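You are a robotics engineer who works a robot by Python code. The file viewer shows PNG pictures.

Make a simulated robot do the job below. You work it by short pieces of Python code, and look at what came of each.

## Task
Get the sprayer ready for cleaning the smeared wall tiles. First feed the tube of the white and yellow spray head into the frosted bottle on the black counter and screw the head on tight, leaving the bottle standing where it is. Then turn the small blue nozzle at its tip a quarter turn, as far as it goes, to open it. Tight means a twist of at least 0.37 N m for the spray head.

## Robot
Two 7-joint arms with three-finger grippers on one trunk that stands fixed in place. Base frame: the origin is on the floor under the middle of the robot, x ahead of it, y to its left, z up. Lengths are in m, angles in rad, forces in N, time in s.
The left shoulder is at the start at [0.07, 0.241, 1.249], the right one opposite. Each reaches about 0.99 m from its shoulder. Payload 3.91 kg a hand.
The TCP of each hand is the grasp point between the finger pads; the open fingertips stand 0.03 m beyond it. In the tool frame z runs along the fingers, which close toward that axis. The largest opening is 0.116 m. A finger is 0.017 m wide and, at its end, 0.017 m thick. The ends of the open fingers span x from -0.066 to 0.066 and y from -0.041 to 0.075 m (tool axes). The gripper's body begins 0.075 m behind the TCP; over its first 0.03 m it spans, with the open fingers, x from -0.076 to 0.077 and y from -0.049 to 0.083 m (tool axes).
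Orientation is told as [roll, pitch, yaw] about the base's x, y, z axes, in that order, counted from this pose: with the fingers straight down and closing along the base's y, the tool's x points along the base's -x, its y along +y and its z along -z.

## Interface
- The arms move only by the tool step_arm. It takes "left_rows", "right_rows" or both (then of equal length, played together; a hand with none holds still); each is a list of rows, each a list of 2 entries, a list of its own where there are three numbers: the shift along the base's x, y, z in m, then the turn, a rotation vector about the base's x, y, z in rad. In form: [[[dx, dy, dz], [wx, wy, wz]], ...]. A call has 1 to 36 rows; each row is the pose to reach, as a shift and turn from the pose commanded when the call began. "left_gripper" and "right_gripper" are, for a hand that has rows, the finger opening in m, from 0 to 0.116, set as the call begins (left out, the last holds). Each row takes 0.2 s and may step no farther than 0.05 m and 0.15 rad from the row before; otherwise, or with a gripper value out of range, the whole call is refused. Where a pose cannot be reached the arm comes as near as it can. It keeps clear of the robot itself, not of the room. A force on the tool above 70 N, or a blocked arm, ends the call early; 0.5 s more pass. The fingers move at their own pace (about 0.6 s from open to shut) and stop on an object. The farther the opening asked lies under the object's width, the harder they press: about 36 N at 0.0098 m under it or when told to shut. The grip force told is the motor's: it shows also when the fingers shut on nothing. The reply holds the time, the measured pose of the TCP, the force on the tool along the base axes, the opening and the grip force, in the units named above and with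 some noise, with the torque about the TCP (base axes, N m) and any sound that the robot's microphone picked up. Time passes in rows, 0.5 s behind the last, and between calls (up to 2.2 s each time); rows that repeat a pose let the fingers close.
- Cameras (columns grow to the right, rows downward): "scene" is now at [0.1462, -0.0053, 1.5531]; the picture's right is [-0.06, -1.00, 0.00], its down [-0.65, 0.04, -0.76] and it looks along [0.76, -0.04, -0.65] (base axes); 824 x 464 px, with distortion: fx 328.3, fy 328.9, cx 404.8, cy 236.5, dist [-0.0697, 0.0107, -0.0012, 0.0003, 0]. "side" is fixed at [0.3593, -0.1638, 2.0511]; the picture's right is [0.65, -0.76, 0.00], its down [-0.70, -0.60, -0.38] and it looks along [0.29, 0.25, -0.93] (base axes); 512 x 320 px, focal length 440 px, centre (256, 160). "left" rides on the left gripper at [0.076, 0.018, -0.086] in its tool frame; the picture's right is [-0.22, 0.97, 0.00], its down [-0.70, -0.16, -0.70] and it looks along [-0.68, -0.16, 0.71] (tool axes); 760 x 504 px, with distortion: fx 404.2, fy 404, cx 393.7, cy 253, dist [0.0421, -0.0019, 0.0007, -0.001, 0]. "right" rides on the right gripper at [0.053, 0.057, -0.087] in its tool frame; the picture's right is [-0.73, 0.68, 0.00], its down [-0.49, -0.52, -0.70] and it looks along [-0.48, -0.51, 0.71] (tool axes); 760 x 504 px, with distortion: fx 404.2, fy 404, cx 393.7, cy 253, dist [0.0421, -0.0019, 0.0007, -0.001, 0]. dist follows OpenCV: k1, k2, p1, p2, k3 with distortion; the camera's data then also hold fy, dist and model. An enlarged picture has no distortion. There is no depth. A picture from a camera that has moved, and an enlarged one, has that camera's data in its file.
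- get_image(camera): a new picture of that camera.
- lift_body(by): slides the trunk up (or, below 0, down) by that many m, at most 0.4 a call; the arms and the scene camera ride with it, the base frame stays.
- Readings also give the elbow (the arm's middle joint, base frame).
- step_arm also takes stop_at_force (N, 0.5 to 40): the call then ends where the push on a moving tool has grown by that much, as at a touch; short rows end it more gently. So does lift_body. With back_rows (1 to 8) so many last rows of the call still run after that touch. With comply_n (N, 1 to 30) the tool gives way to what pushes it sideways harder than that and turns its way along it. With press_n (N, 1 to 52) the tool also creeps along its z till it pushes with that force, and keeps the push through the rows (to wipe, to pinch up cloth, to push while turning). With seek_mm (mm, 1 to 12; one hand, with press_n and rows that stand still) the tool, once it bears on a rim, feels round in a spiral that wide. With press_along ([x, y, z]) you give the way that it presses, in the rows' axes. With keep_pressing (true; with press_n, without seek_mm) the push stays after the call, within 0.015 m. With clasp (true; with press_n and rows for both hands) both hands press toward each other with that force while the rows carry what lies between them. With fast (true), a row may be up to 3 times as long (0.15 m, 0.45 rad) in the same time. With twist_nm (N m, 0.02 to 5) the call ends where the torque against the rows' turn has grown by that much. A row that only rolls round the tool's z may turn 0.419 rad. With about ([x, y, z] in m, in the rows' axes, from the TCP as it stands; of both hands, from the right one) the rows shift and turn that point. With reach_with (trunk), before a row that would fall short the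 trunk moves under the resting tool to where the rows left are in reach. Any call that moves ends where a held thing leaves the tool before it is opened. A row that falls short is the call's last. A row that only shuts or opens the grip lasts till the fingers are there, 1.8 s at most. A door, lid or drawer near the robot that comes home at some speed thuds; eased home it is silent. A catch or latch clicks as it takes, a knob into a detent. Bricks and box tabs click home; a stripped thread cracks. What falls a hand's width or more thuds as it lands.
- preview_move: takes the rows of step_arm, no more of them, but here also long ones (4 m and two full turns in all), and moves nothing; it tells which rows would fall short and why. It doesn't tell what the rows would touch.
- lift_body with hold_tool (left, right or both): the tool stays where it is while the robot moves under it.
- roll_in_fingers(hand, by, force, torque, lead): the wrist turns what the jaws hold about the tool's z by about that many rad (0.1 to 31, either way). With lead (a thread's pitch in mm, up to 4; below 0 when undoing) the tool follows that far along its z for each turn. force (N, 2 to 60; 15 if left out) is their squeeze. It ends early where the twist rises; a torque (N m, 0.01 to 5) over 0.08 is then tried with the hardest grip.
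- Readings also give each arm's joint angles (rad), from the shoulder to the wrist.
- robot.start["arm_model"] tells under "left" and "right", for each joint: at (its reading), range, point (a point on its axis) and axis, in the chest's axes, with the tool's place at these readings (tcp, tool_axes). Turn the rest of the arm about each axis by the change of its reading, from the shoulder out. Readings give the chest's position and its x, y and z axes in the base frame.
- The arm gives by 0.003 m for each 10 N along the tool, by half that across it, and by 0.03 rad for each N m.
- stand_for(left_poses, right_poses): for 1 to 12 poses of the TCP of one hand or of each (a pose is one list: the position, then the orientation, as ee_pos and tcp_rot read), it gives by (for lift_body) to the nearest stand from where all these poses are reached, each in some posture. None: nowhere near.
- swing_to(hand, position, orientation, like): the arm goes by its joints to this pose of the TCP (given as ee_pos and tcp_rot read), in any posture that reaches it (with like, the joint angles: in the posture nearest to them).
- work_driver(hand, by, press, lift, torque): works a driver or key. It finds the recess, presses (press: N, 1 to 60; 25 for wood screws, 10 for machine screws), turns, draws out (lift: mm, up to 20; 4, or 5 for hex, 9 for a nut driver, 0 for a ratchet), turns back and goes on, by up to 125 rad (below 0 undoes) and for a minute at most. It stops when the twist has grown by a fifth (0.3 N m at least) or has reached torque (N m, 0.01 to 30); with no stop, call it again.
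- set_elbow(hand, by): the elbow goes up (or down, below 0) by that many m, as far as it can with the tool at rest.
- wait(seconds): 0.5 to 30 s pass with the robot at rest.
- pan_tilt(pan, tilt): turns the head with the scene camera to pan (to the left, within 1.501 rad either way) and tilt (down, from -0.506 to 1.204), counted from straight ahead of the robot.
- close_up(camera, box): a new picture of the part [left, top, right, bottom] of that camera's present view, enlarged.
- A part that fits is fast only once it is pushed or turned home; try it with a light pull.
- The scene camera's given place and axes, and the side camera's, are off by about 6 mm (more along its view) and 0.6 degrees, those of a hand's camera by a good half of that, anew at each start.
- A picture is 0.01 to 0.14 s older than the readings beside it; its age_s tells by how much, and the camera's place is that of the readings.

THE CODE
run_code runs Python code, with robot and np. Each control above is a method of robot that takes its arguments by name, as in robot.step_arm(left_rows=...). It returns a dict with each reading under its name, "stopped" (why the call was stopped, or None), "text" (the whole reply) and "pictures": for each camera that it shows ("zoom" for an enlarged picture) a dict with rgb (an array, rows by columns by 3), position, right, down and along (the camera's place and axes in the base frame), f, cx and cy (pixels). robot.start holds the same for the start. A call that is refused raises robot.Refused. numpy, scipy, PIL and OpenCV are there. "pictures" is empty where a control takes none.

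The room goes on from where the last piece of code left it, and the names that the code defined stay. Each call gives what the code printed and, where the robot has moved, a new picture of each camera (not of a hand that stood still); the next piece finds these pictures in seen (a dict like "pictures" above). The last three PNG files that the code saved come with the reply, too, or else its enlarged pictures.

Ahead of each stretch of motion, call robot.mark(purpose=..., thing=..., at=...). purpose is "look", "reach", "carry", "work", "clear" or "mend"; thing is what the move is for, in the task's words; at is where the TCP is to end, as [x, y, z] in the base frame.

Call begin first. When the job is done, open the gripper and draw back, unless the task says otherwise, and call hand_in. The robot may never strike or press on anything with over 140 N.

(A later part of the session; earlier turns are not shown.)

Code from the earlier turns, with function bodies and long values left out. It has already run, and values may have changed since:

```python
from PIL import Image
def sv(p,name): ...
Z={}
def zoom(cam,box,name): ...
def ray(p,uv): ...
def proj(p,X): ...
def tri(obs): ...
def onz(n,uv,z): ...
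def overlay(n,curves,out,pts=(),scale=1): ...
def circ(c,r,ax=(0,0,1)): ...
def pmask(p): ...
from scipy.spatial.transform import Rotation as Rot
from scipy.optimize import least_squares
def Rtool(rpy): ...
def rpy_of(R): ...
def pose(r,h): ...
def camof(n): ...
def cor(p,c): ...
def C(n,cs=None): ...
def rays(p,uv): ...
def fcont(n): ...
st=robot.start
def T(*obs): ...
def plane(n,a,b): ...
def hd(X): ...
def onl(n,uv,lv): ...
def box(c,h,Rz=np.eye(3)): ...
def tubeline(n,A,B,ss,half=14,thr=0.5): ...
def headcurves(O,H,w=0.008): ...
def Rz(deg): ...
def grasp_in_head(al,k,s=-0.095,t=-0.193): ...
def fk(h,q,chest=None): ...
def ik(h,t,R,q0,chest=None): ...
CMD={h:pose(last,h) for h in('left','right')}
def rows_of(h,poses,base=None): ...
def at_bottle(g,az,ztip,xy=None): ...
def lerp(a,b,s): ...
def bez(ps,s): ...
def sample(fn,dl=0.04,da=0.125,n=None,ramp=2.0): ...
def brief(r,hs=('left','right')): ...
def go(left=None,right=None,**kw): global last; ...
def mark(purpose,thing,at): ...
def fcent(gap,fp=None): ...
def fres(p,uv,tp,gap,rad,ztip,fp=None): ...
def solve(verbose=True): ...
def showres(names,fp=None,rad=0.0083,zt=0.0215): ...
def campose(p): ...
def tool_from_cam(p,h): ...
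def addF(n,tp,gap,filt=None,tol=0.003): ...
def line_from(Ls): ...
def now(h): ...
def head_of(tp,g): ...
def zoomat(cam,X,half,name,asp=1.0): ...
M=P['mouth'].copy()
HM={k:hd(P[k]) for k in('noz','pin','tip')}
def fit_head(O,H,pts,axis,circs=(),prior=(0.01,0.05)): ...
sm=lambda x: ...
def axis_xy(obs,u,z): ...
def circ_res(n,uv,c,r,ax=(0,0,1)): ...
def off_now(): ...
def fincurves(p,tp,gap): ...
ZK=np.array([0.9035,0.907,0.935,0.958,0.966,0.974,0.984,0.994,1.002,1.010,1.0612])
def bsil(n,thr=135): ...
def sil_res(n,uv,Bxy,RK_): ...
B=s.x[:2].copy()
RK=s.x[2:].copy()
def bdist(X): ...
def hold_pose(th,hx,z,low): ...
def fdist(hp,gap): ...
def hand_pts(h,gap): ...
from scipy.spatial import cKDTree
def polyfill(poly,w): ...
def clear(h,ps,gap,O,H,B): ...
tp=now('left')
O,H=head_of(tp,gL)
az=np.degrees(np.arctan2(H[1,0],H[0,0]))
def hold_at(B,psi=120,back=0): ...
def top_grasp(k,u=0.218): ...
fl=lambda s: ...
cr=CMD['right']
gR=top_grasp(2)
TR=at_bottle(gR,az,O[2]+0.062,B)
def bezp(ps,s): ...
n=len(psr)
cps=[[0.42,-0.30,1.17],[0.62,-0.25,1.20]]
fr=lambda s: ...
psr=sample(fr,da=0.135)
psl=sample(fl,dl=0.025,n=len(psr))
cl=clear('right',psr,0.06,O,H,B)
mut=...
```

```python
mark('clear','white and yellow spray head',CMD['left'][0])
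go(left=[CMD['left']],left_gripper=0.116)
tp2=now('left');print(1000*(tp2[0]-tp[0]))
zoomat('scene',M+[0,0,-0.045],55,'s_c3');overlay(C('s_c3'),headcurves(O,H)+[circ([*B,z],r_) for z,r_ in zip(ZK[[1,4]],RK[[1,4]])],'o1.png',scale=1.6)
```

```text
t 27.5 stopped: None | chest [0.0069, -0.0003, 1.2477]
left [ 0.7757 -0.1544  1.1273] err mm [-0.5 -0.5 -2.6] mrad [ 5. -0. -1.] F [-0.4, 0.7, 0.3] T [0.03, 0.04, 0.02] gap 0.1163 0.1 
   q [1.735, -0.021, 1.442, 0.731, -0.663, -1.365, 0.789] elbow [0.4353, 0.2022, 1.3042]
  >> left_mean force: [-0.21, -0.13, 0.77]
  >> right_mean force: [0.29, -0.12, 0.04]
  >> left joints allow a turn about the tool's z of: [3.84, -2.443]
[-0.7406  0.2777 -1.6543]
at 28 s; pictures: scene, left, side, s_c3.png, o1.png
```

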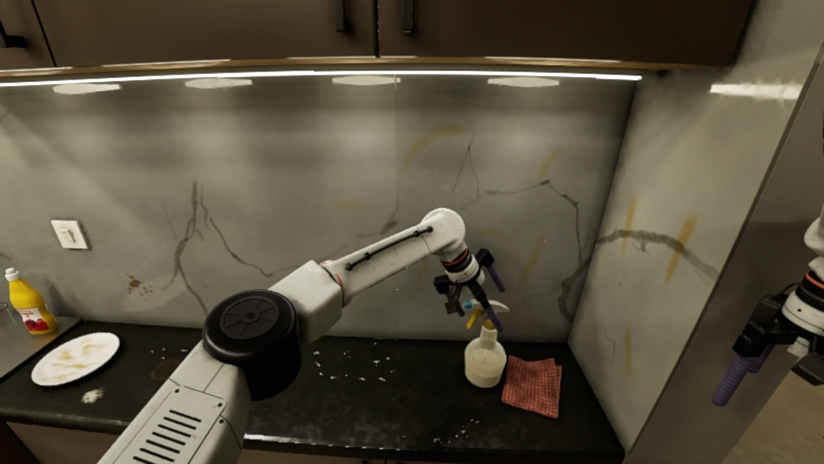

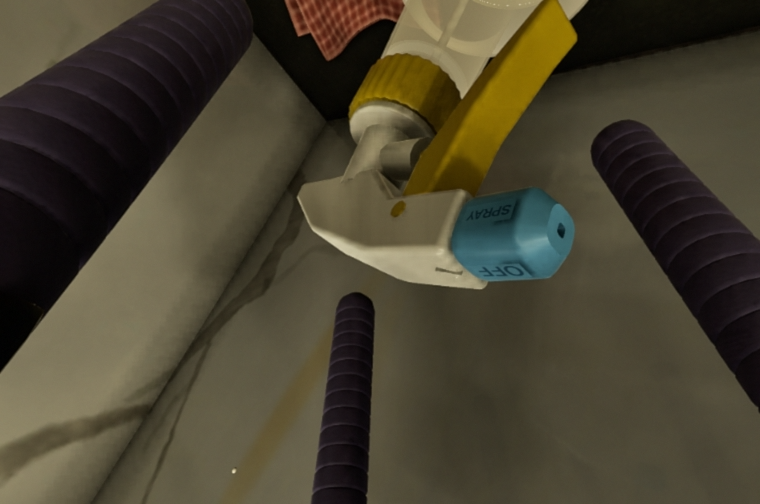

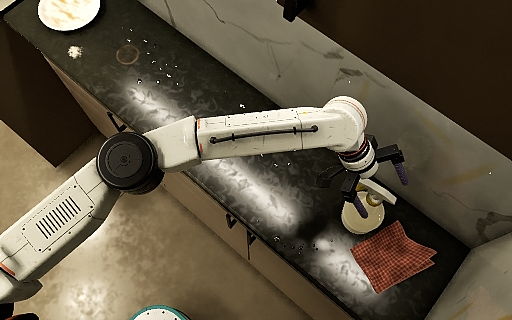

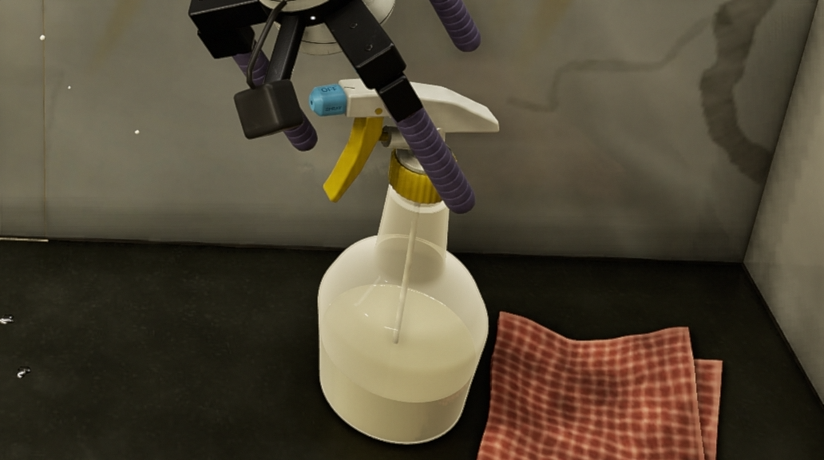

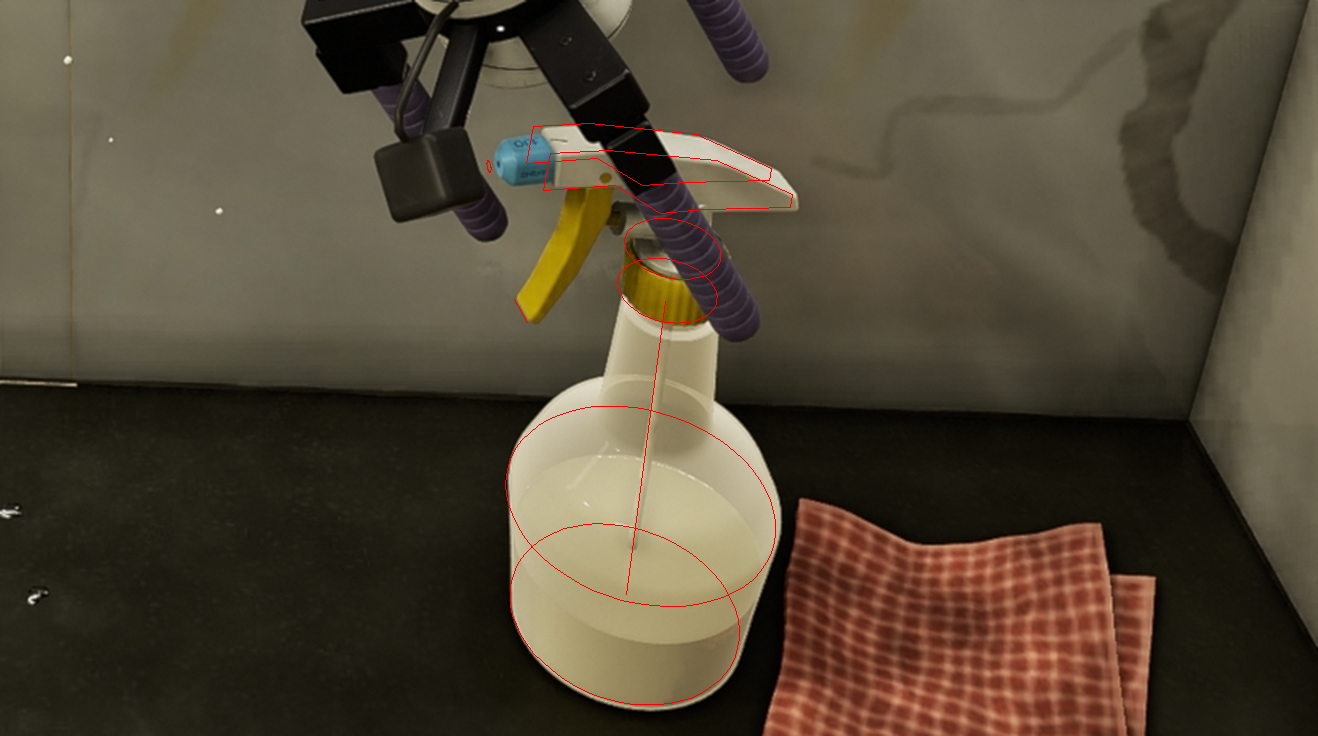

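```python
zoom('left',[280,0,640,300],'l_r1');zoomat('scene',O+H@[0.015,0,0.19],24,'s_r1');zoomat('side',[*B,1.02],28,'d_r1')
```

```text
at 28 s; pictures: l_r1.png, s_r1.png, d_r1.png
```

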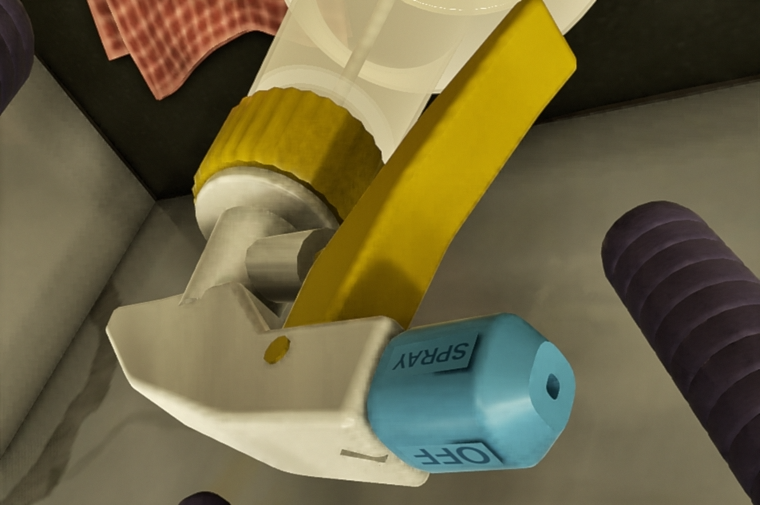

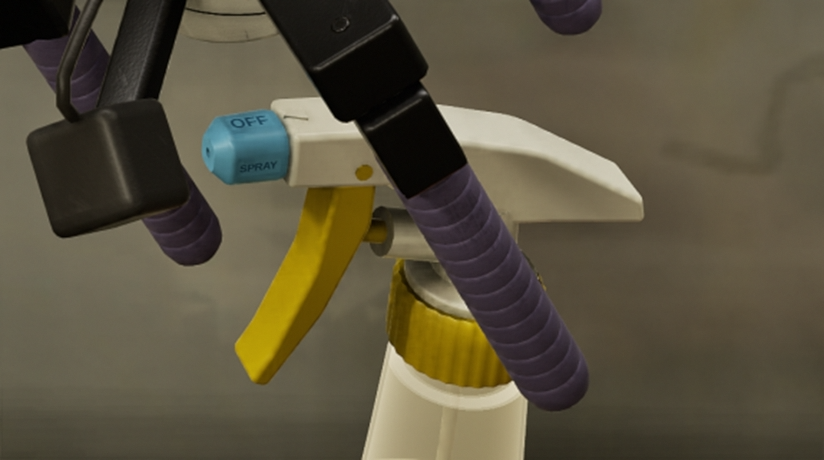

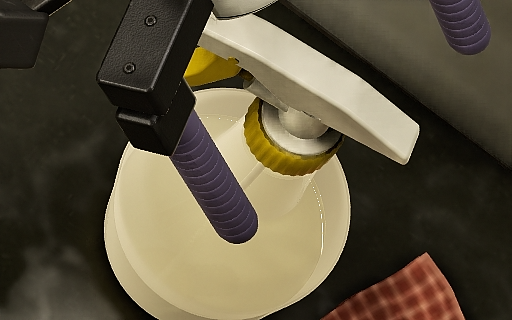

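```python
HM['tailL']=np.array([-0.0397,0.0073,0.1937])
O,H=fit_head(O,H,[('l_r1',(553,386),'noz'),('s_r1',(208,152),'noz'),('l_r1',(277,349),'pin'),('s_r1',(364,172),'pin'),('l_r1',(115,308),'tailL'),('s_r1',(642,219),'tailL'),('d_r1',(405,163),'tailL')],
 [('l_r1',(385,3)),('s_r1',(443,458)),('s_c3',(396,340)),('d_r1',(244,192))])
print(O,H[:,2],O+H@[0,0,0.16],np.degrees(np.arctan2(H[1,0],H[0,0])))
def fitB(views,B):
    U=[]
    for n,thr,filt in views:
        uv=bsil(n,thr);uv=uv[filt(uv)];U.append((n,uv[np.abs(sil_res(n,uv,B,RK))<0.005]))
    s=least_squares(lambda x:np.concatenate([sil_res(n,uv,x,RK) for n,uv in U]),B,x_scale=0.001,loss='cauchy',f_scale=0.0005);print('B',s.x,np.median(np.abs(s.fun)),[len(u_) for n,u_ in U]);return s.x
B=fitB([('s_c3',135,lambda uv:uv[:,1]>240),('d_r1',120,lambda uv:uv[:,1]>170)],B)
```

```text
fit [-0.0019 -0.0033  0.0009  0.0144 -0.0007 -0.0096] res [-0.3 -0.9  0.   0.2 -0.3  0.4 -0.4  0.  -0.6 -0.   0.4 -0.2  0.4  0.6 -0.6  0.9  0.8  0.8  0.7 -1.4  0.4 -1.8  2.2  2.9 -4.8 -0.2 -0.3  0.1  0.3
 -0.  -0.2]
[ 0.7743 -0.1748  0.9133] [-0.0003 -0.0085  1.    ] [ 0.7743 -0.1761  1.0733] 103.58475525974241
B [ 0.7729 -0.1745] 0.0002492559566380434 [81, 65]
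at 28 s; pictures: none, as the robot has not moved
```

```python
B=np.array([0.7733,-0.1748]);A_=np.array([0.774,-0.1758]);az=np.degrees(np.arctan2(H[1,0],H[0,0]))
tp=now('left');CMD['left']=tp;HL=hold_at(B,back=0.02)
c1=(tp[0]-0.10*tp[1][:,2]+0.03*H[:,0],tp[1]);c2=(HL[0]-0.17*HL[1][:,2]+[0,0,-0.03],HL[1])
fl=lambda s:bez([tp,c1,c2,HL],s)
cr=pose(st,'right');CMD['right']=cr;TR=at_bottle(gR,az,O[2]+0.058,A_)
psr=sample(fr,da=0.135);psl=sample(fl,dl=0.025,n=len(psr))
print(clear('left',psl,0.116,O,H,B).min(0),clear('right',psr,0.06,O,H,B).min(0))
mark('reach','frosted bottle (left hand, to steady it) and spray head (right hand)',hold_at(B)[0])
go(left=psl,right=psr,right_gripper=0.06)
for h in('left','right'): print(h,1000*(now(h)[0]-CMD[h][0]))
```

```text
[0.0179 0.0131 0.0158 0.0625 0.2298] [0.0217 0.099  0.2568 0.0406 0.0258]
t 33.5 stopped: None | chest [0.0055, 0.0002, 1.2481]
left [ 0.7476 -0.133   0.9928] err mm [-0.6 -1.7 -0. ] mrad [ 5.  1. -2.] F [0.3, -0.9, 0.3] T [-0.03, 0.0, 0.0] gap 0.1163 0.1 
   q [1.674, 0.274, 1.129, 1.347, -1.203, -0.335, 1.548] elbow [0.434, 0.3155, 1.2733]
right [ 0.7666 -0.1749  1.1916] err mm [-1.6  0.2  2.3] mrad [ 1.  3. -3.] F [-0.2, -0.1, -0.4] T [0.0, 0.0, 0.04] gap 0.0595 0.1 
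   q [2.269, -0.052, 0.106, 0.887, 0.45, -1.653, -2.239] elbow [0.3723, -0.2182, 1.4603]
  >> left joints allow a turn about the tool's z of: [4.538, -3.316]
  >> right joints allow a turn about the tool's z of: [4.712, -1.745]
left [ 0.4853 -1.31   -0.808 ]
right [-1.9985  0.193   1.9251]
at 34 s; pictures: scene, right, left, side
```

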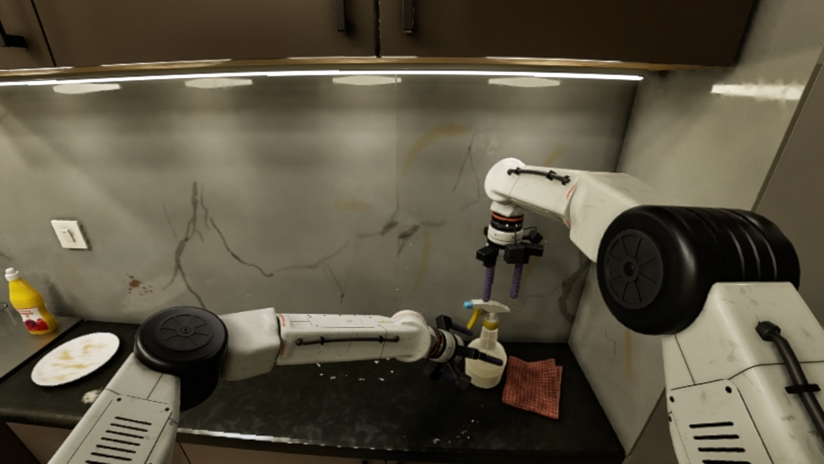

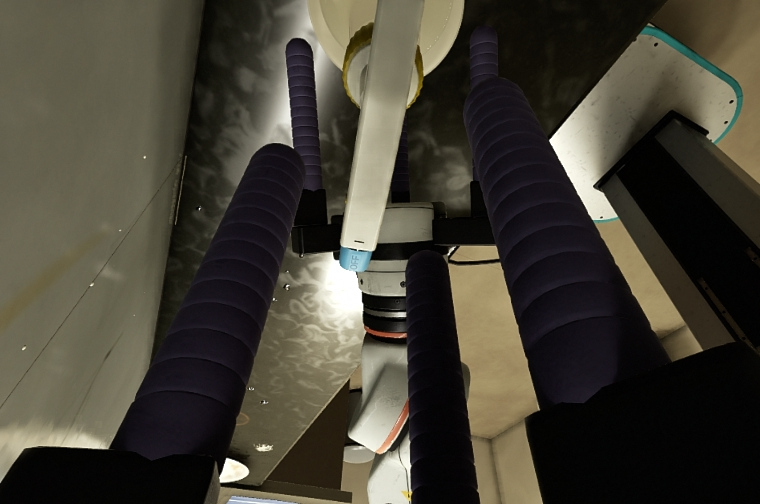

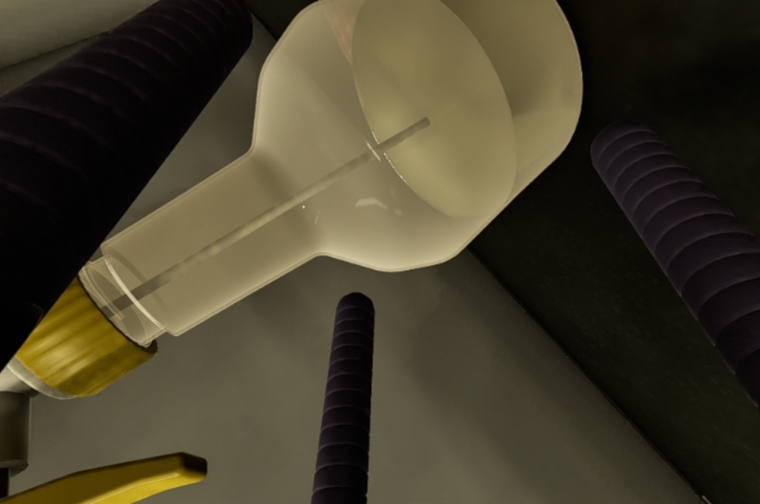

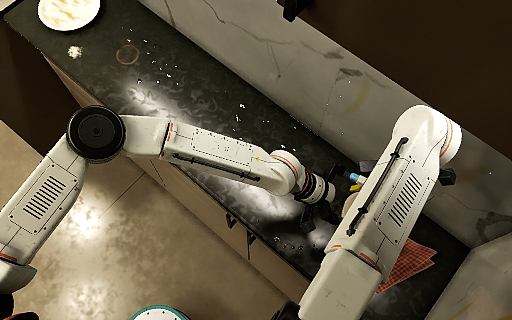

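```python
Z['left2']=seen['left'];Z['right2']=seen['right']
bc=lambda B:[circ([*B,z],r_) for z,r_ in zip(ZK,RK)]
RK[-1]=0.0172
overlay(C('left2'),headcurves(O,H)+bc(B),'o1.png',scale=1.7)
zoom('right',[200,0,600,290],'r_t1')
zoom('left',[40,230,200,390],'l_n1')
overlay(C('r_t1'),headcurves(O,H)+bc(B)[4:5]+fincurves(C('r_t1'),now('left'),0.1163)+fincurves(C('r_t1'),now('right'),0.0595),'o2.png',scale=1.7)
Image.open('o1.png').save('o3.png')
```

```text
at 34 s; pictures: l_n1.png, o2.png, o3.png
```

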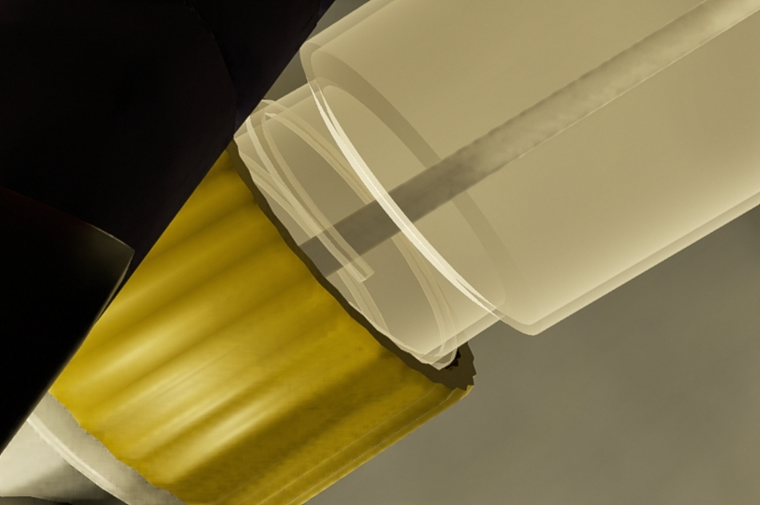

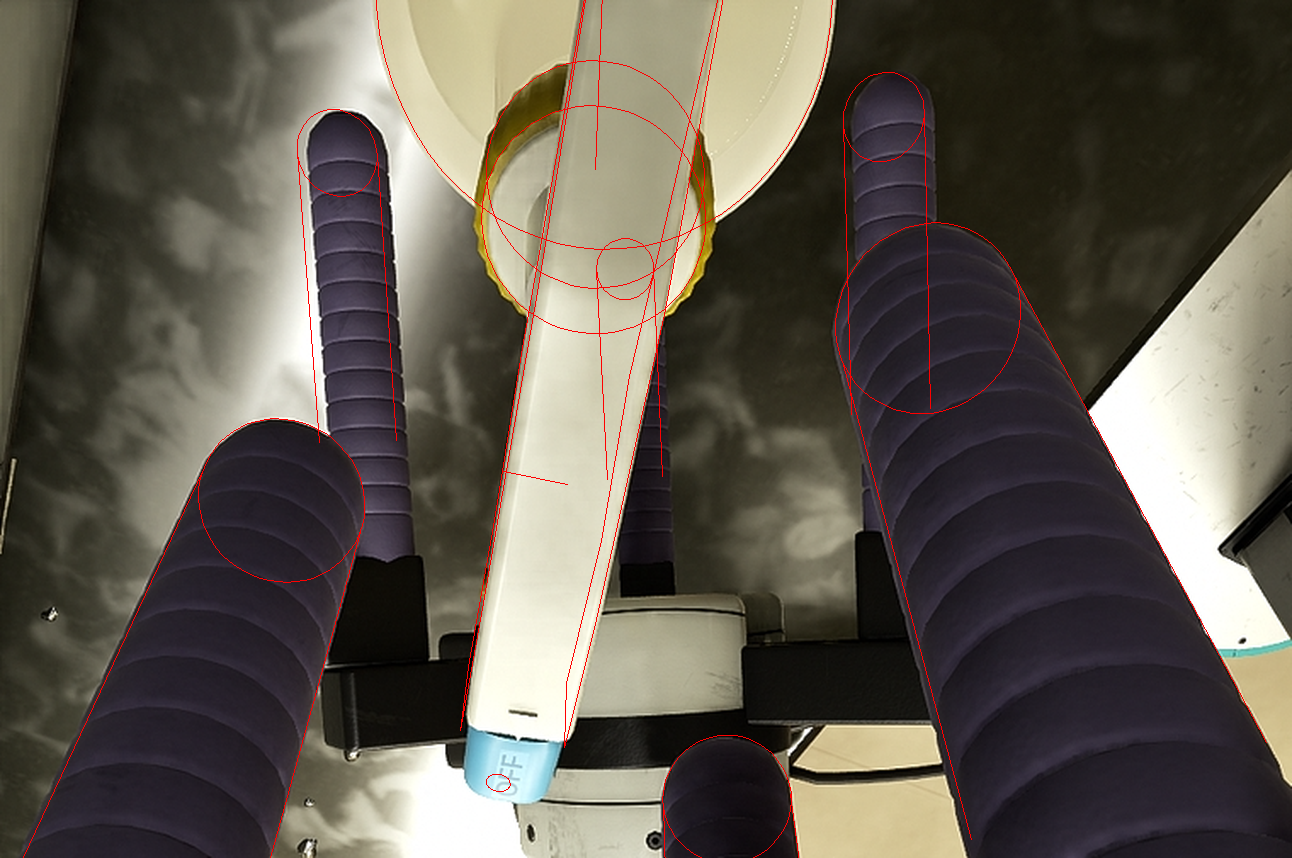

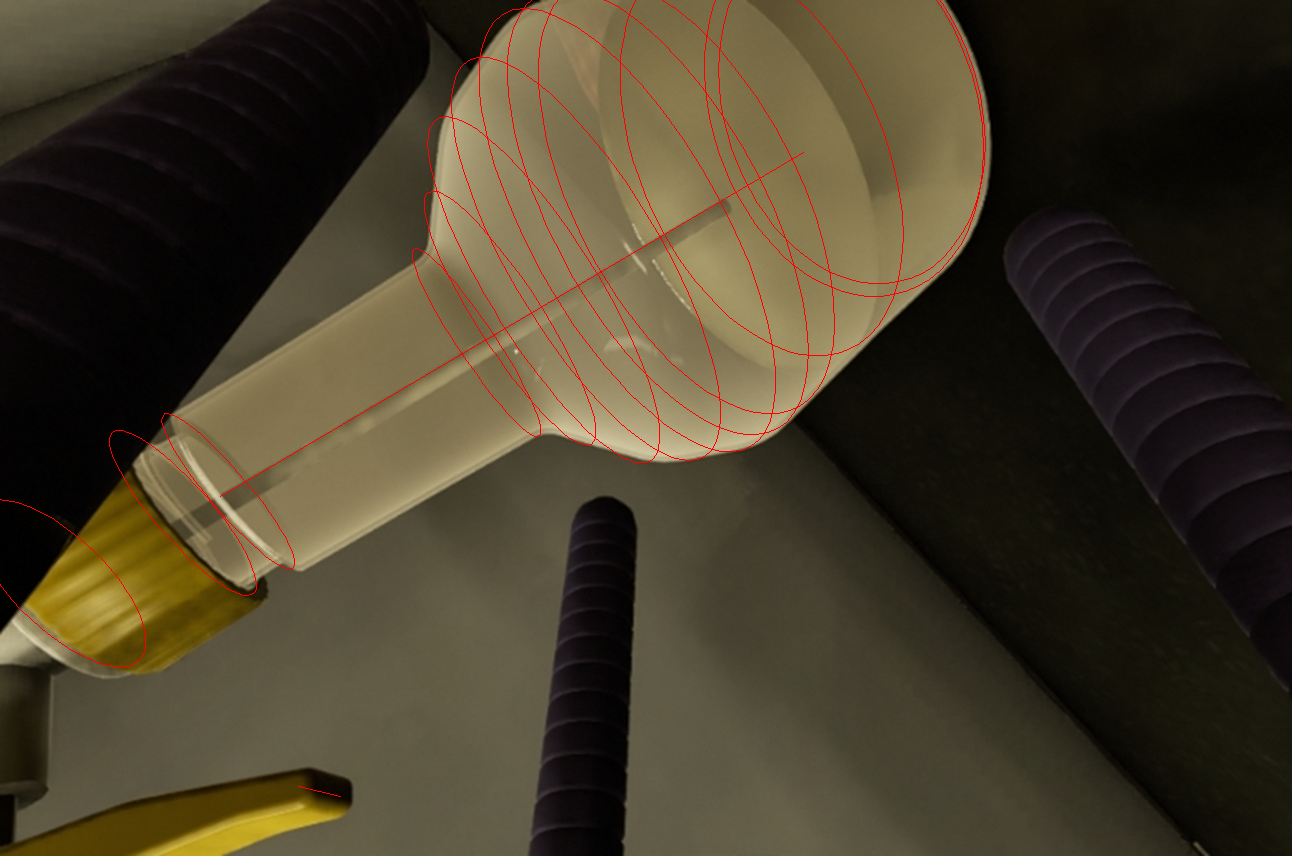

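```python
B=np.array([0.7742,-0.1742]);A_=np.array([0.7738,-0.1748])
HLf=hold_at(B+[0,0.0006]);TRf=at_bottle(gR,az,O[2]-0.001,A_+[0.0012,0])
a,b=CMD['left'],CMD['right']
psr=sample(lambda s:lerp(b,TRf,s),dl=0.016);psl=sample(lambda s:lerp(a,HLf,s),n=len(psr))
go(left=psl,right=psr)
tl,tr_=now('left'),now('right');print(1000*(tl[0]-hold_at(B)[0]),1000*(tr_[0]-at_bottle(gR,az,O[2],A_)[0]),fdist((tl[0]-[*B,0],tl[1]),0.103))
```

```text
t 35.2 stopped: None | chest [0.0059, 0.0002, 1.2481]
left [ 0.7573 -0.1443  0.9796] err mm [ 0.3 -0.6 -0.9] mrad [ 6.  1. -2.] F [0.5, -0.4, 0.0] T [0.03, 0.03, -0.02] gap 0.1163 0.0 
   q [1.627, 0.237, 1.157, 1.276, -1.173, -0.351, 1.496] elbow [0.4371, 0.2989, 1.2579]
right [ 0.7683 -0.1741  1.1327] err mm [-0.9  0.   2.4] mrad [ 1.  5. -3.] F [0.3, 1.2, -0.1] T [0.0, 0.03, 0.01] gap 0.0595 0.1 
   q [2.227, -0.054, 0.099, 0.962, 0.389, -1.501, -2.3] elbow [0.38, -0.2176, 1.45]
  >> left joints allow a turn about the tool's z of: [4.538, -3.316]
  >> right joints allow a turn about the tool's z of: [3.84, -1.222]
[ 0.3718  0.2472 -1.1127] [-0.9337  0.2938 -0.4392] [ 0.0003 -0.0004 -0.0011]
at 35 s; pictures: scene, right, left, side
```

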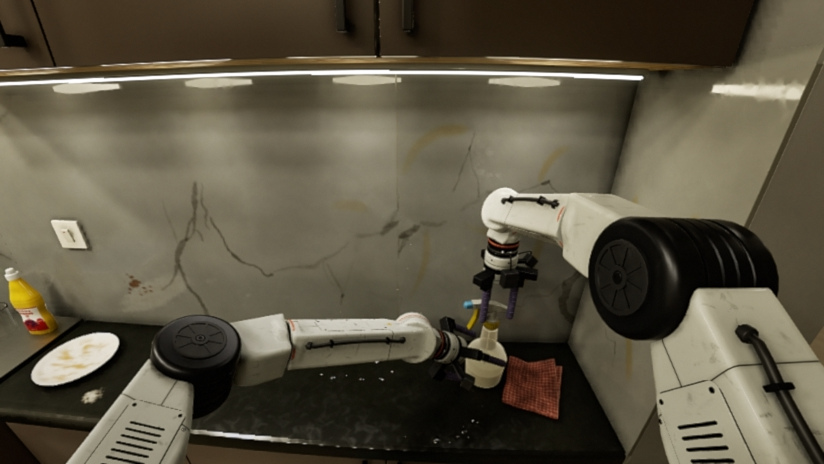

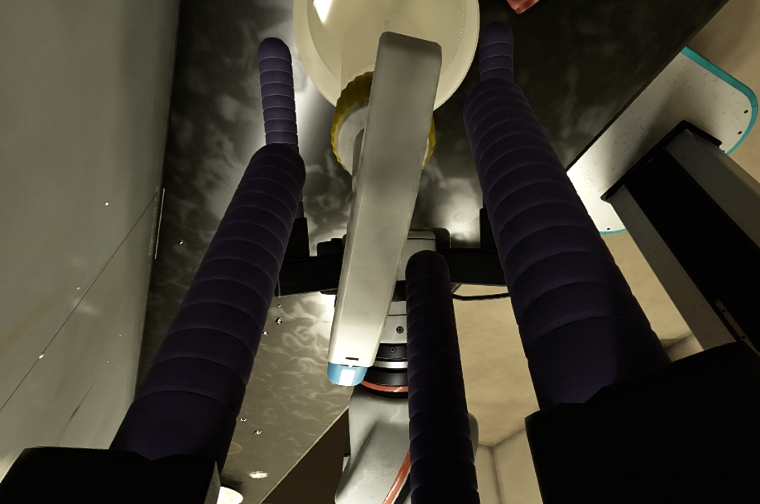

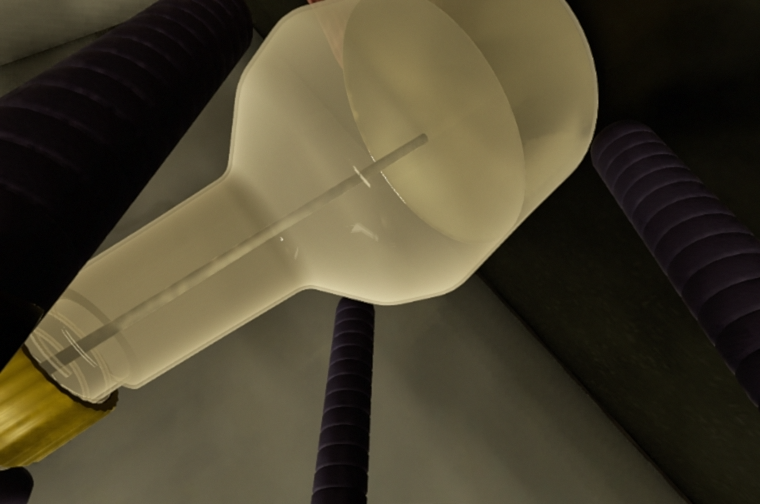

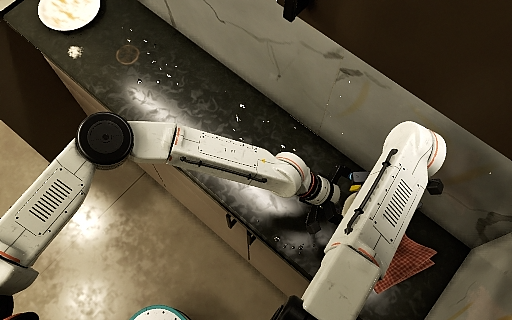

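```python
zoom('right',[280,0,500,200],'r_a')
go(left=[CMD['left']],left_gripper=0.096)
tl=now('left');print(1000*(tl[0]-hold_at(B)[0]))
zoom('right',[280,0,500,200],'r_b');overlay(C('r_b'),headcurves(O,H)+bc(B)[4:5],'o1.png',scale=1.2)
zoomat('scene',[*B,1.03],55,'s_c3');overlay(C('s_c3'),headcurves(O,H)+bc(B)[1:5:3],'o2.png',scale=1.6)
```

```text
t 40.3 stopped: None | chest [0.0056, -0.0001, 1.2481]
left [ 0.757  -0.1447  0.9798] err mm [ 0.  -1.  -0.7] mrad [ 4.  2. -3.] F [0.7, -1.1, 2.0] T [-0.01, -0.02, 0.04] gap 0.1002 13.9 
   q [1.625, 0.239, 1.161, 1.276, -1.169, -0.353, 1.491] elbow [0.4374, 0.3003, 1.257]
  >> left_mean force: [0.83, -1.53, 1.72]
  >> right_mean force: [0.0, 0.09, 0.08]
  >> left joints allow a turn about the tool's z of: [4.538, -3.316]
[ 0.0102 -0.1073 -0.9563]
at 40 s; pictures: scene, left, side, o1.png, s_c3.png, o2.png
```

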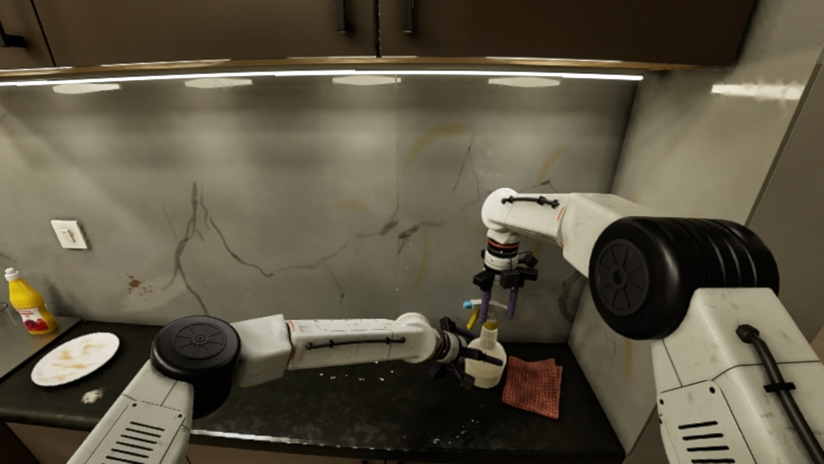

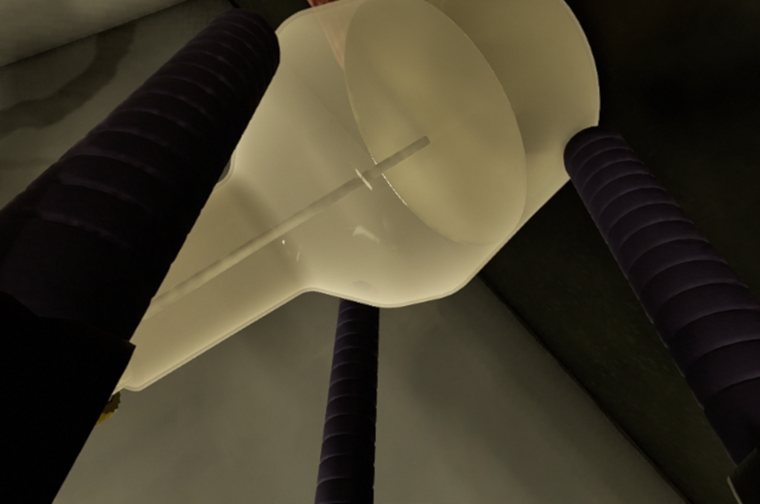

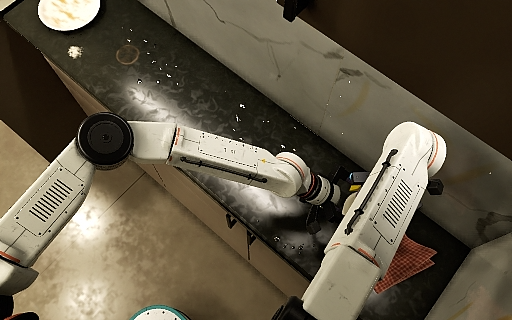

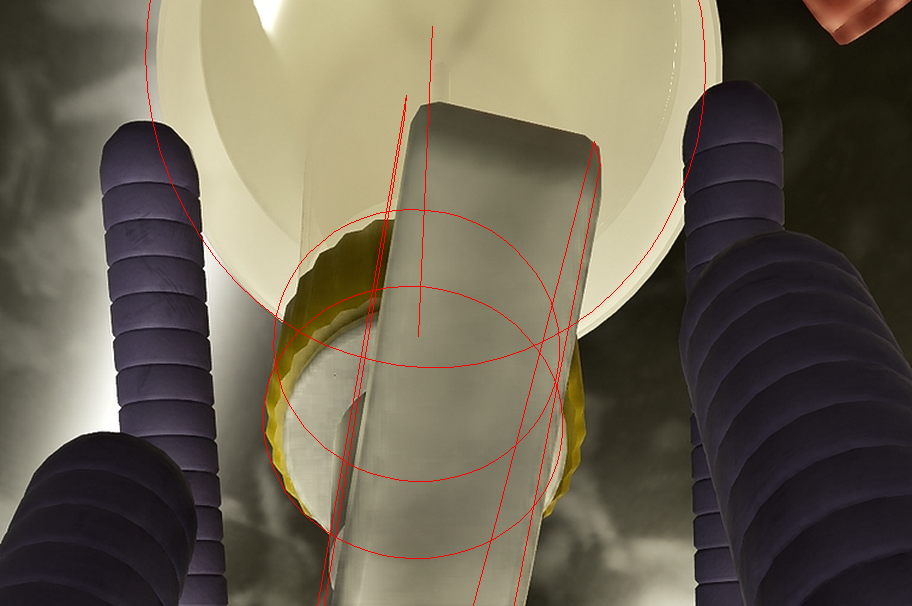

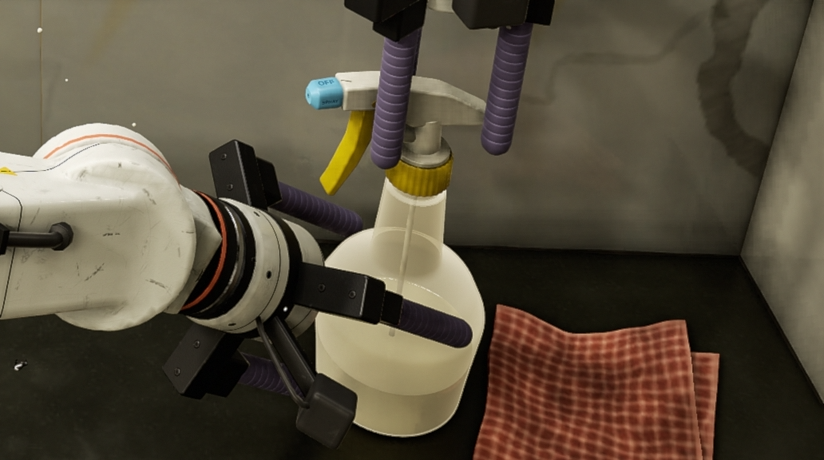

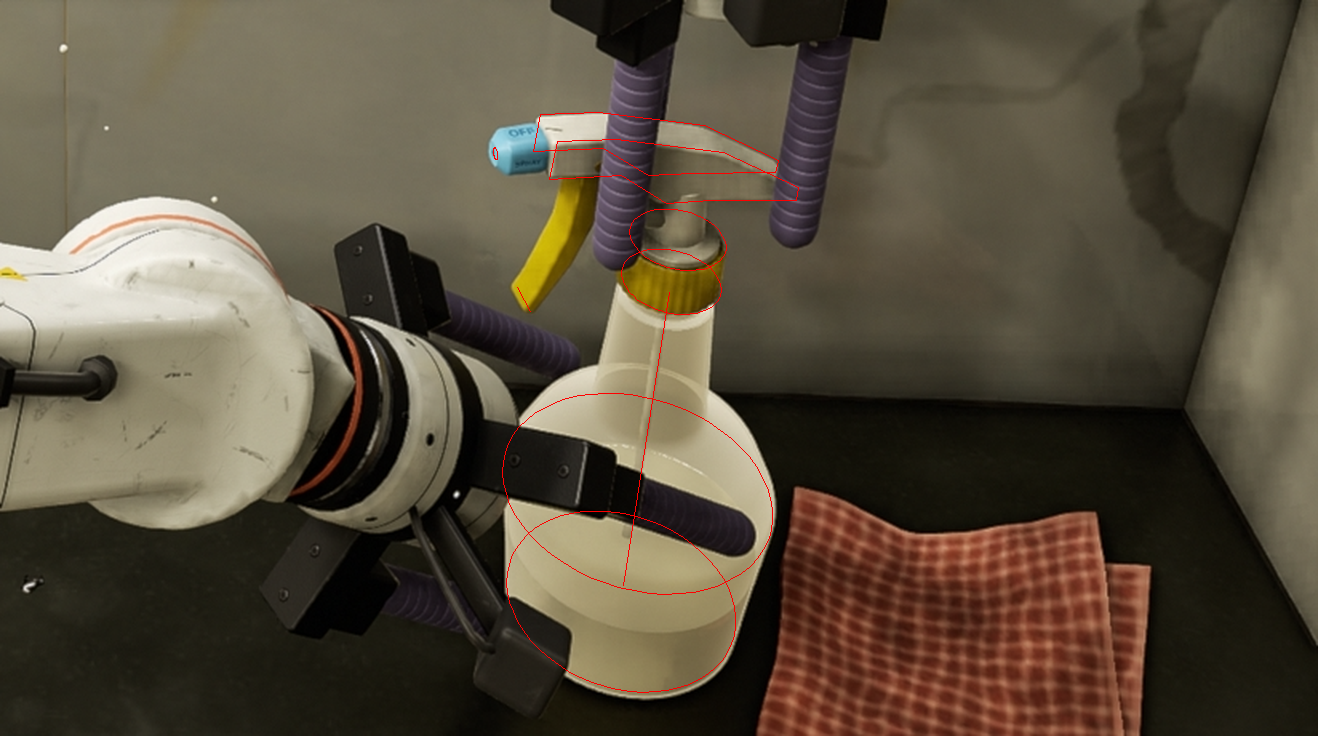

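```python
go(left=[CMD['left']],right=[CMD['right']],left_gripper=0.092,right_gripper=0.015)
tr_=now('right');Or,Hr=head_of(tr_,gR);print('axis by right grip',Or+Hr@[0,0,0.21],Hr[:,2],np.degrees(np.arctan2(Hr[1,0],Hr[0,0])))
def screw_rows(th,n,lead=0.003,ramp=0.0):
    t,R=CMD['right'];O_,H_=head_of((t,R),gR);e=t-(O_+H_@[0,0,gR[0][2]])
    i=np.arange(n)+0.5;v=np.minimum(1,np.minimum(i+0.5,n-i+0.5)/(ramp+1));a=np.cumsum(v)/v.sum()*th
    return [[[float(x) for x in Rz(-np.degrees(x_))@e-e+[0,0,-lead*x_/2/np.pi]],[0.,0.,-float(x_)]] for x_ in a]
rows=screw_rows(np.radians(300),36)
print(robot.preview_move(right_rows=rows)['text'])
ps=[(CMD['right'][0]+r_[0],Rot.from_rotvec(r_[1]).as_matrix()@CMD['right'][1]) for r_ in rows]
print(clear('right',ps,0.026,O,H,B).min(0),min(cKDTree(hand_pts('left',0.1)@tl[1].T+tl[0]).query(hand_pts('right',0.06)@b[1].T+b[0])[0].min() for b in ps))
zoom('right',[280,0,500,200],'r_b');overlay(C('r_b'),headcurves(Or,Hr)+bc(B)[4:5],'o1.png',scale=1.2)
zoomat('scene',[*B,1.08],30,'s_c3');overlay(C('s_c3'),headcurves(Or,Hr)+fincurves(C('s_c3'),tr_,0.026),'o2.png',scale=1.6)
```

```text
t 42.2 stopped: stopped in row 1 (left hand): the held thing left the tool; the commanded pose is now the measured one | chest [0.0057, 0.0003, 1.2481]
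left [ 0.7561 -0.1435  0.9809] err mm [0. 0. 0.] mrad [0. 0. 0.] F [0.9, -0.2, 1.4] T [0.0, -0.03, -0.02] gap 0.0995 21.8 
   q [1.63, 0.239, 1.154, 1.283, -1.173, -0.346, 1.496] elbow [0.4364, 0.3015, 1.2616]
right [ 0.7681 -0.1744  1.1327] err mm [0. 0. 0.] mrad [0. 0. 0.] F [0.1, 1.8, 1.1] T [0.04, -0.07, 0.02] gap 0.0268 35.9 
   q [2.231, -0.054, 0.099, 0.972, 0.386, -1.485, -2.306] elbow [0.3842, -0.218, 1.4498]
  >> left_mean force: [-0.94, -0.94, 2.59]
  >> right_mean force: [1.19, 0.19, -0.1]
  >> left joints allow a turn about the tool's z of: [4.538, -3.316]
  >> right joints allow a turn about the tool's z of: [4.014, -1.222]
  >> stopped in row 1 (left hand): the held thing left the tool; the commanded pose is now the measured one
axis by right grip [ 0.7741 -0.1754  1.1231] [-0.005  -0.0016  1.    ] 103.45654906715923
every row is in reach
[0.0002 0.0383 0.1976 0.0179 0.1638] 0.054681112434560836
at 43 s; pictures: scene, right, side, o1.png, s_c3.png, o2.png
```

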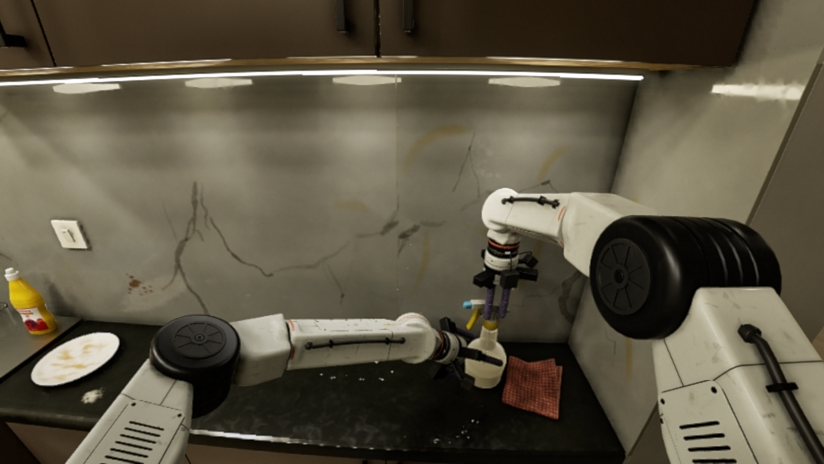

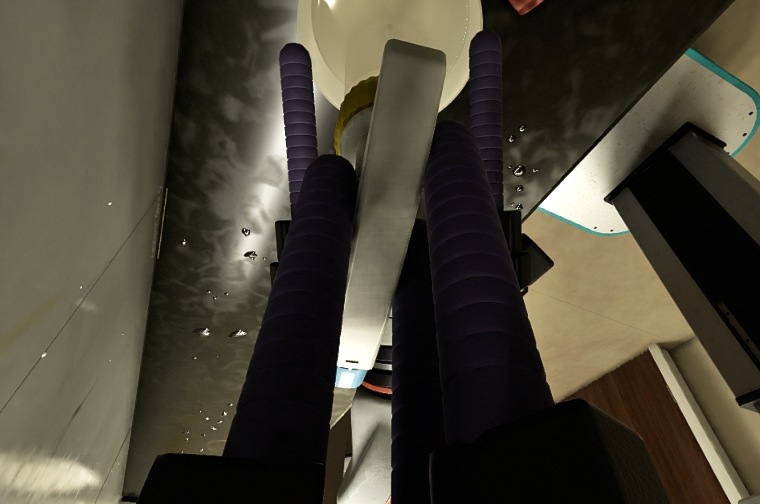

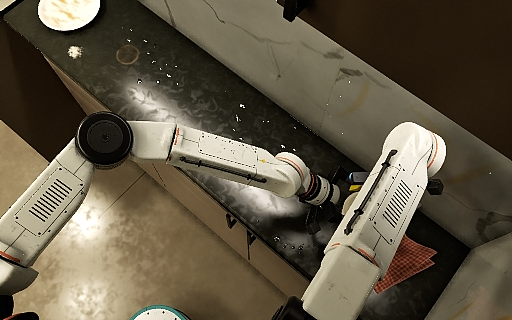

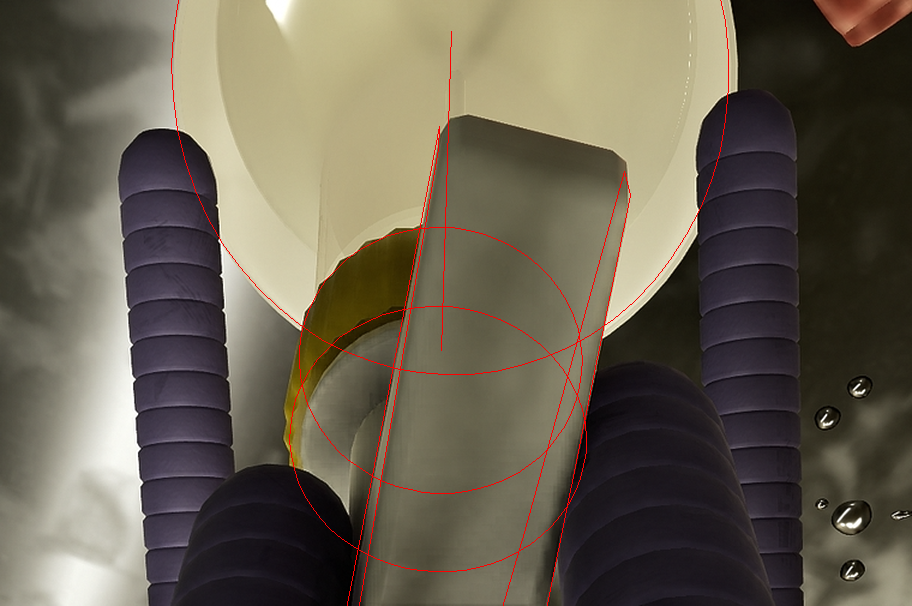

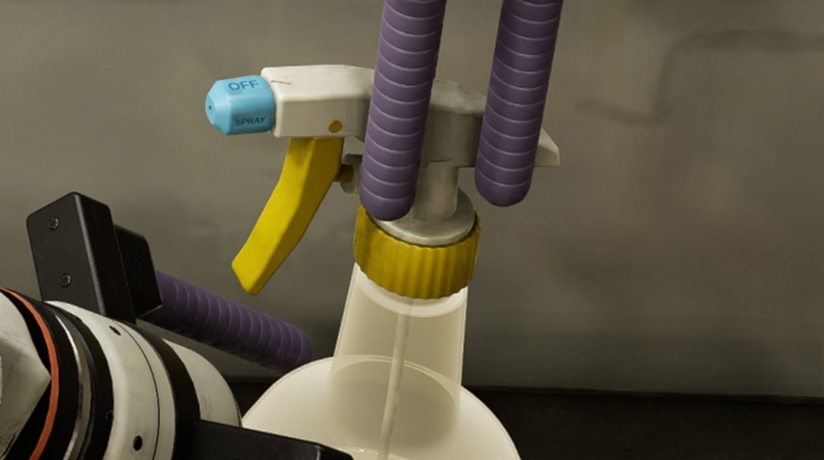

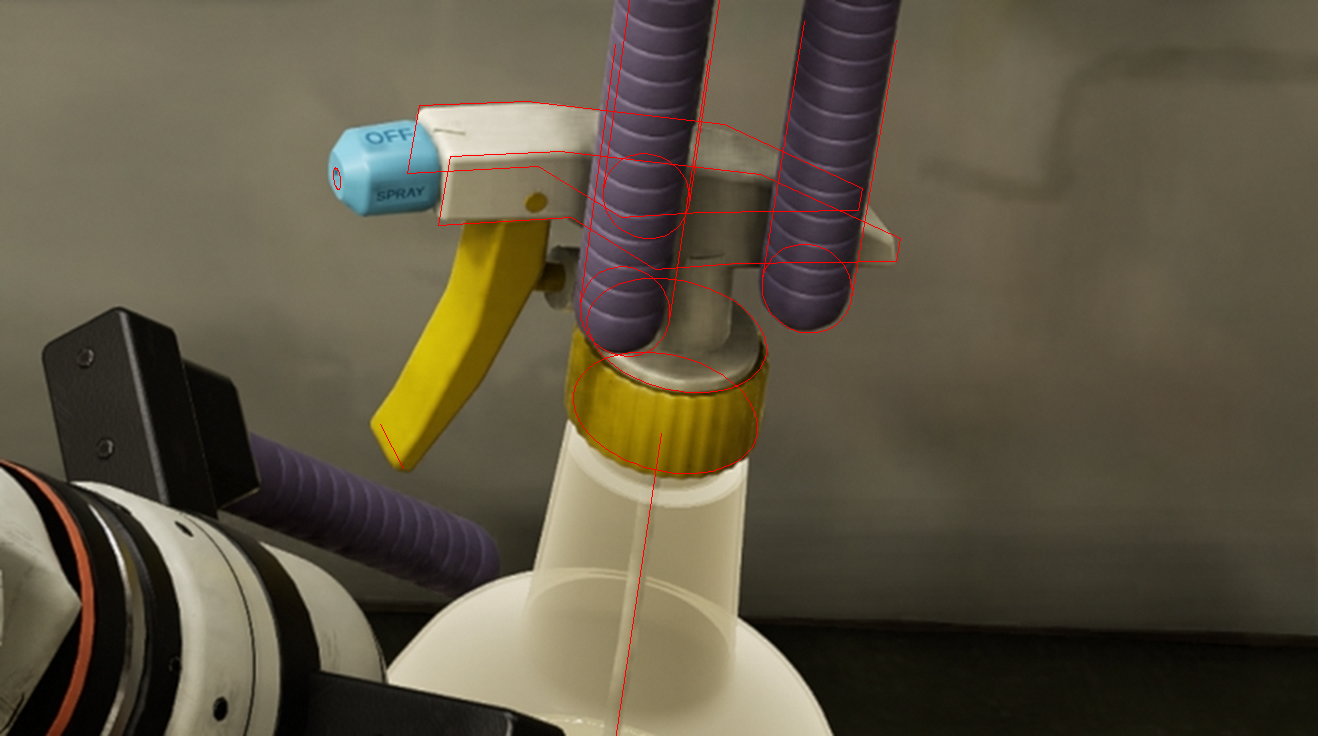

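```python
gR=(gR[0]+[-0.0005,0,0],gR[1])
rows=screw_rows(np.radians(300),36,lead=0.0035)
mark('work','screw the spray head on',CMD['right'][0]+rows[-1][0])
z_before=tr_[0][2]
last=robot.step_arm(right_rows=rows,twist_nm=0.16,press_n=3)
CMD['right']=pose(last,'right');brief(last)
tr_=now('right');Or,Hr=head_of(tr_,gR);print('axis',Or+Hr@[0,0,0.21],Hr[:,2],np.degrees(np.arctan2(Hr[1,0],Hr[0,0])),'dz',1000*(tr_[0][2]-z_before))
zoomat('scene',[*B,1.06],40,'s_c3');overlay(C('s_c3'),headcurves(Or,Hr),'o2.png',scale=1.6);zoom('left',[0,0,760,504],'l_x')
```

```text
t 43.5 stopped: stopped in row 3 (left hand): the held thing left the tool; the commanded pose is now the measured one | chest [0.0056, 0.0002, 1.2481]
left [ 0.7559 -0.1436  0.9811] err mm [-0.2 -0.1  0.2] mrad [ 1. -0. -0.] F [0.9, 0.6, 2.4] T [-0.03, -0.03, 0.05] gap 0.0995 35.1 
   q [1.632, 0.239, 1.152, 1.283, -1.173, -0.346, 1.501] elbow [0.4376, 0.3013, 1.2591]
right [ 0.7674 -0.174   1.1323] err mm [0. 0. 0.] mrad [0. 0. 0.] F [0.3, 0.8, 0.3] T [0.03, -0.1, -0.03] gap 0.0268 35.3 
   q [2.234, -0.065, 0.08, 0.974, 0.407, -1.48, -2.162] elbow [0.3797, -0.2126, 1.449]
  >> right joints allow a turn about the tool's z of: [3.84, -1.396]
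  >> stopped in row 3 (left hand): the held thing left the tool; the commanded pose is now the measured one
axis [ 0.7738 -0.1749  1.1231] [-0.0061 -0.0024  1.    ] 94.51955528127763 dz -0.0055515130326089235
at 44 s; pictures: scene, right, side, s_c3.png, o2.png, l_x.png
```

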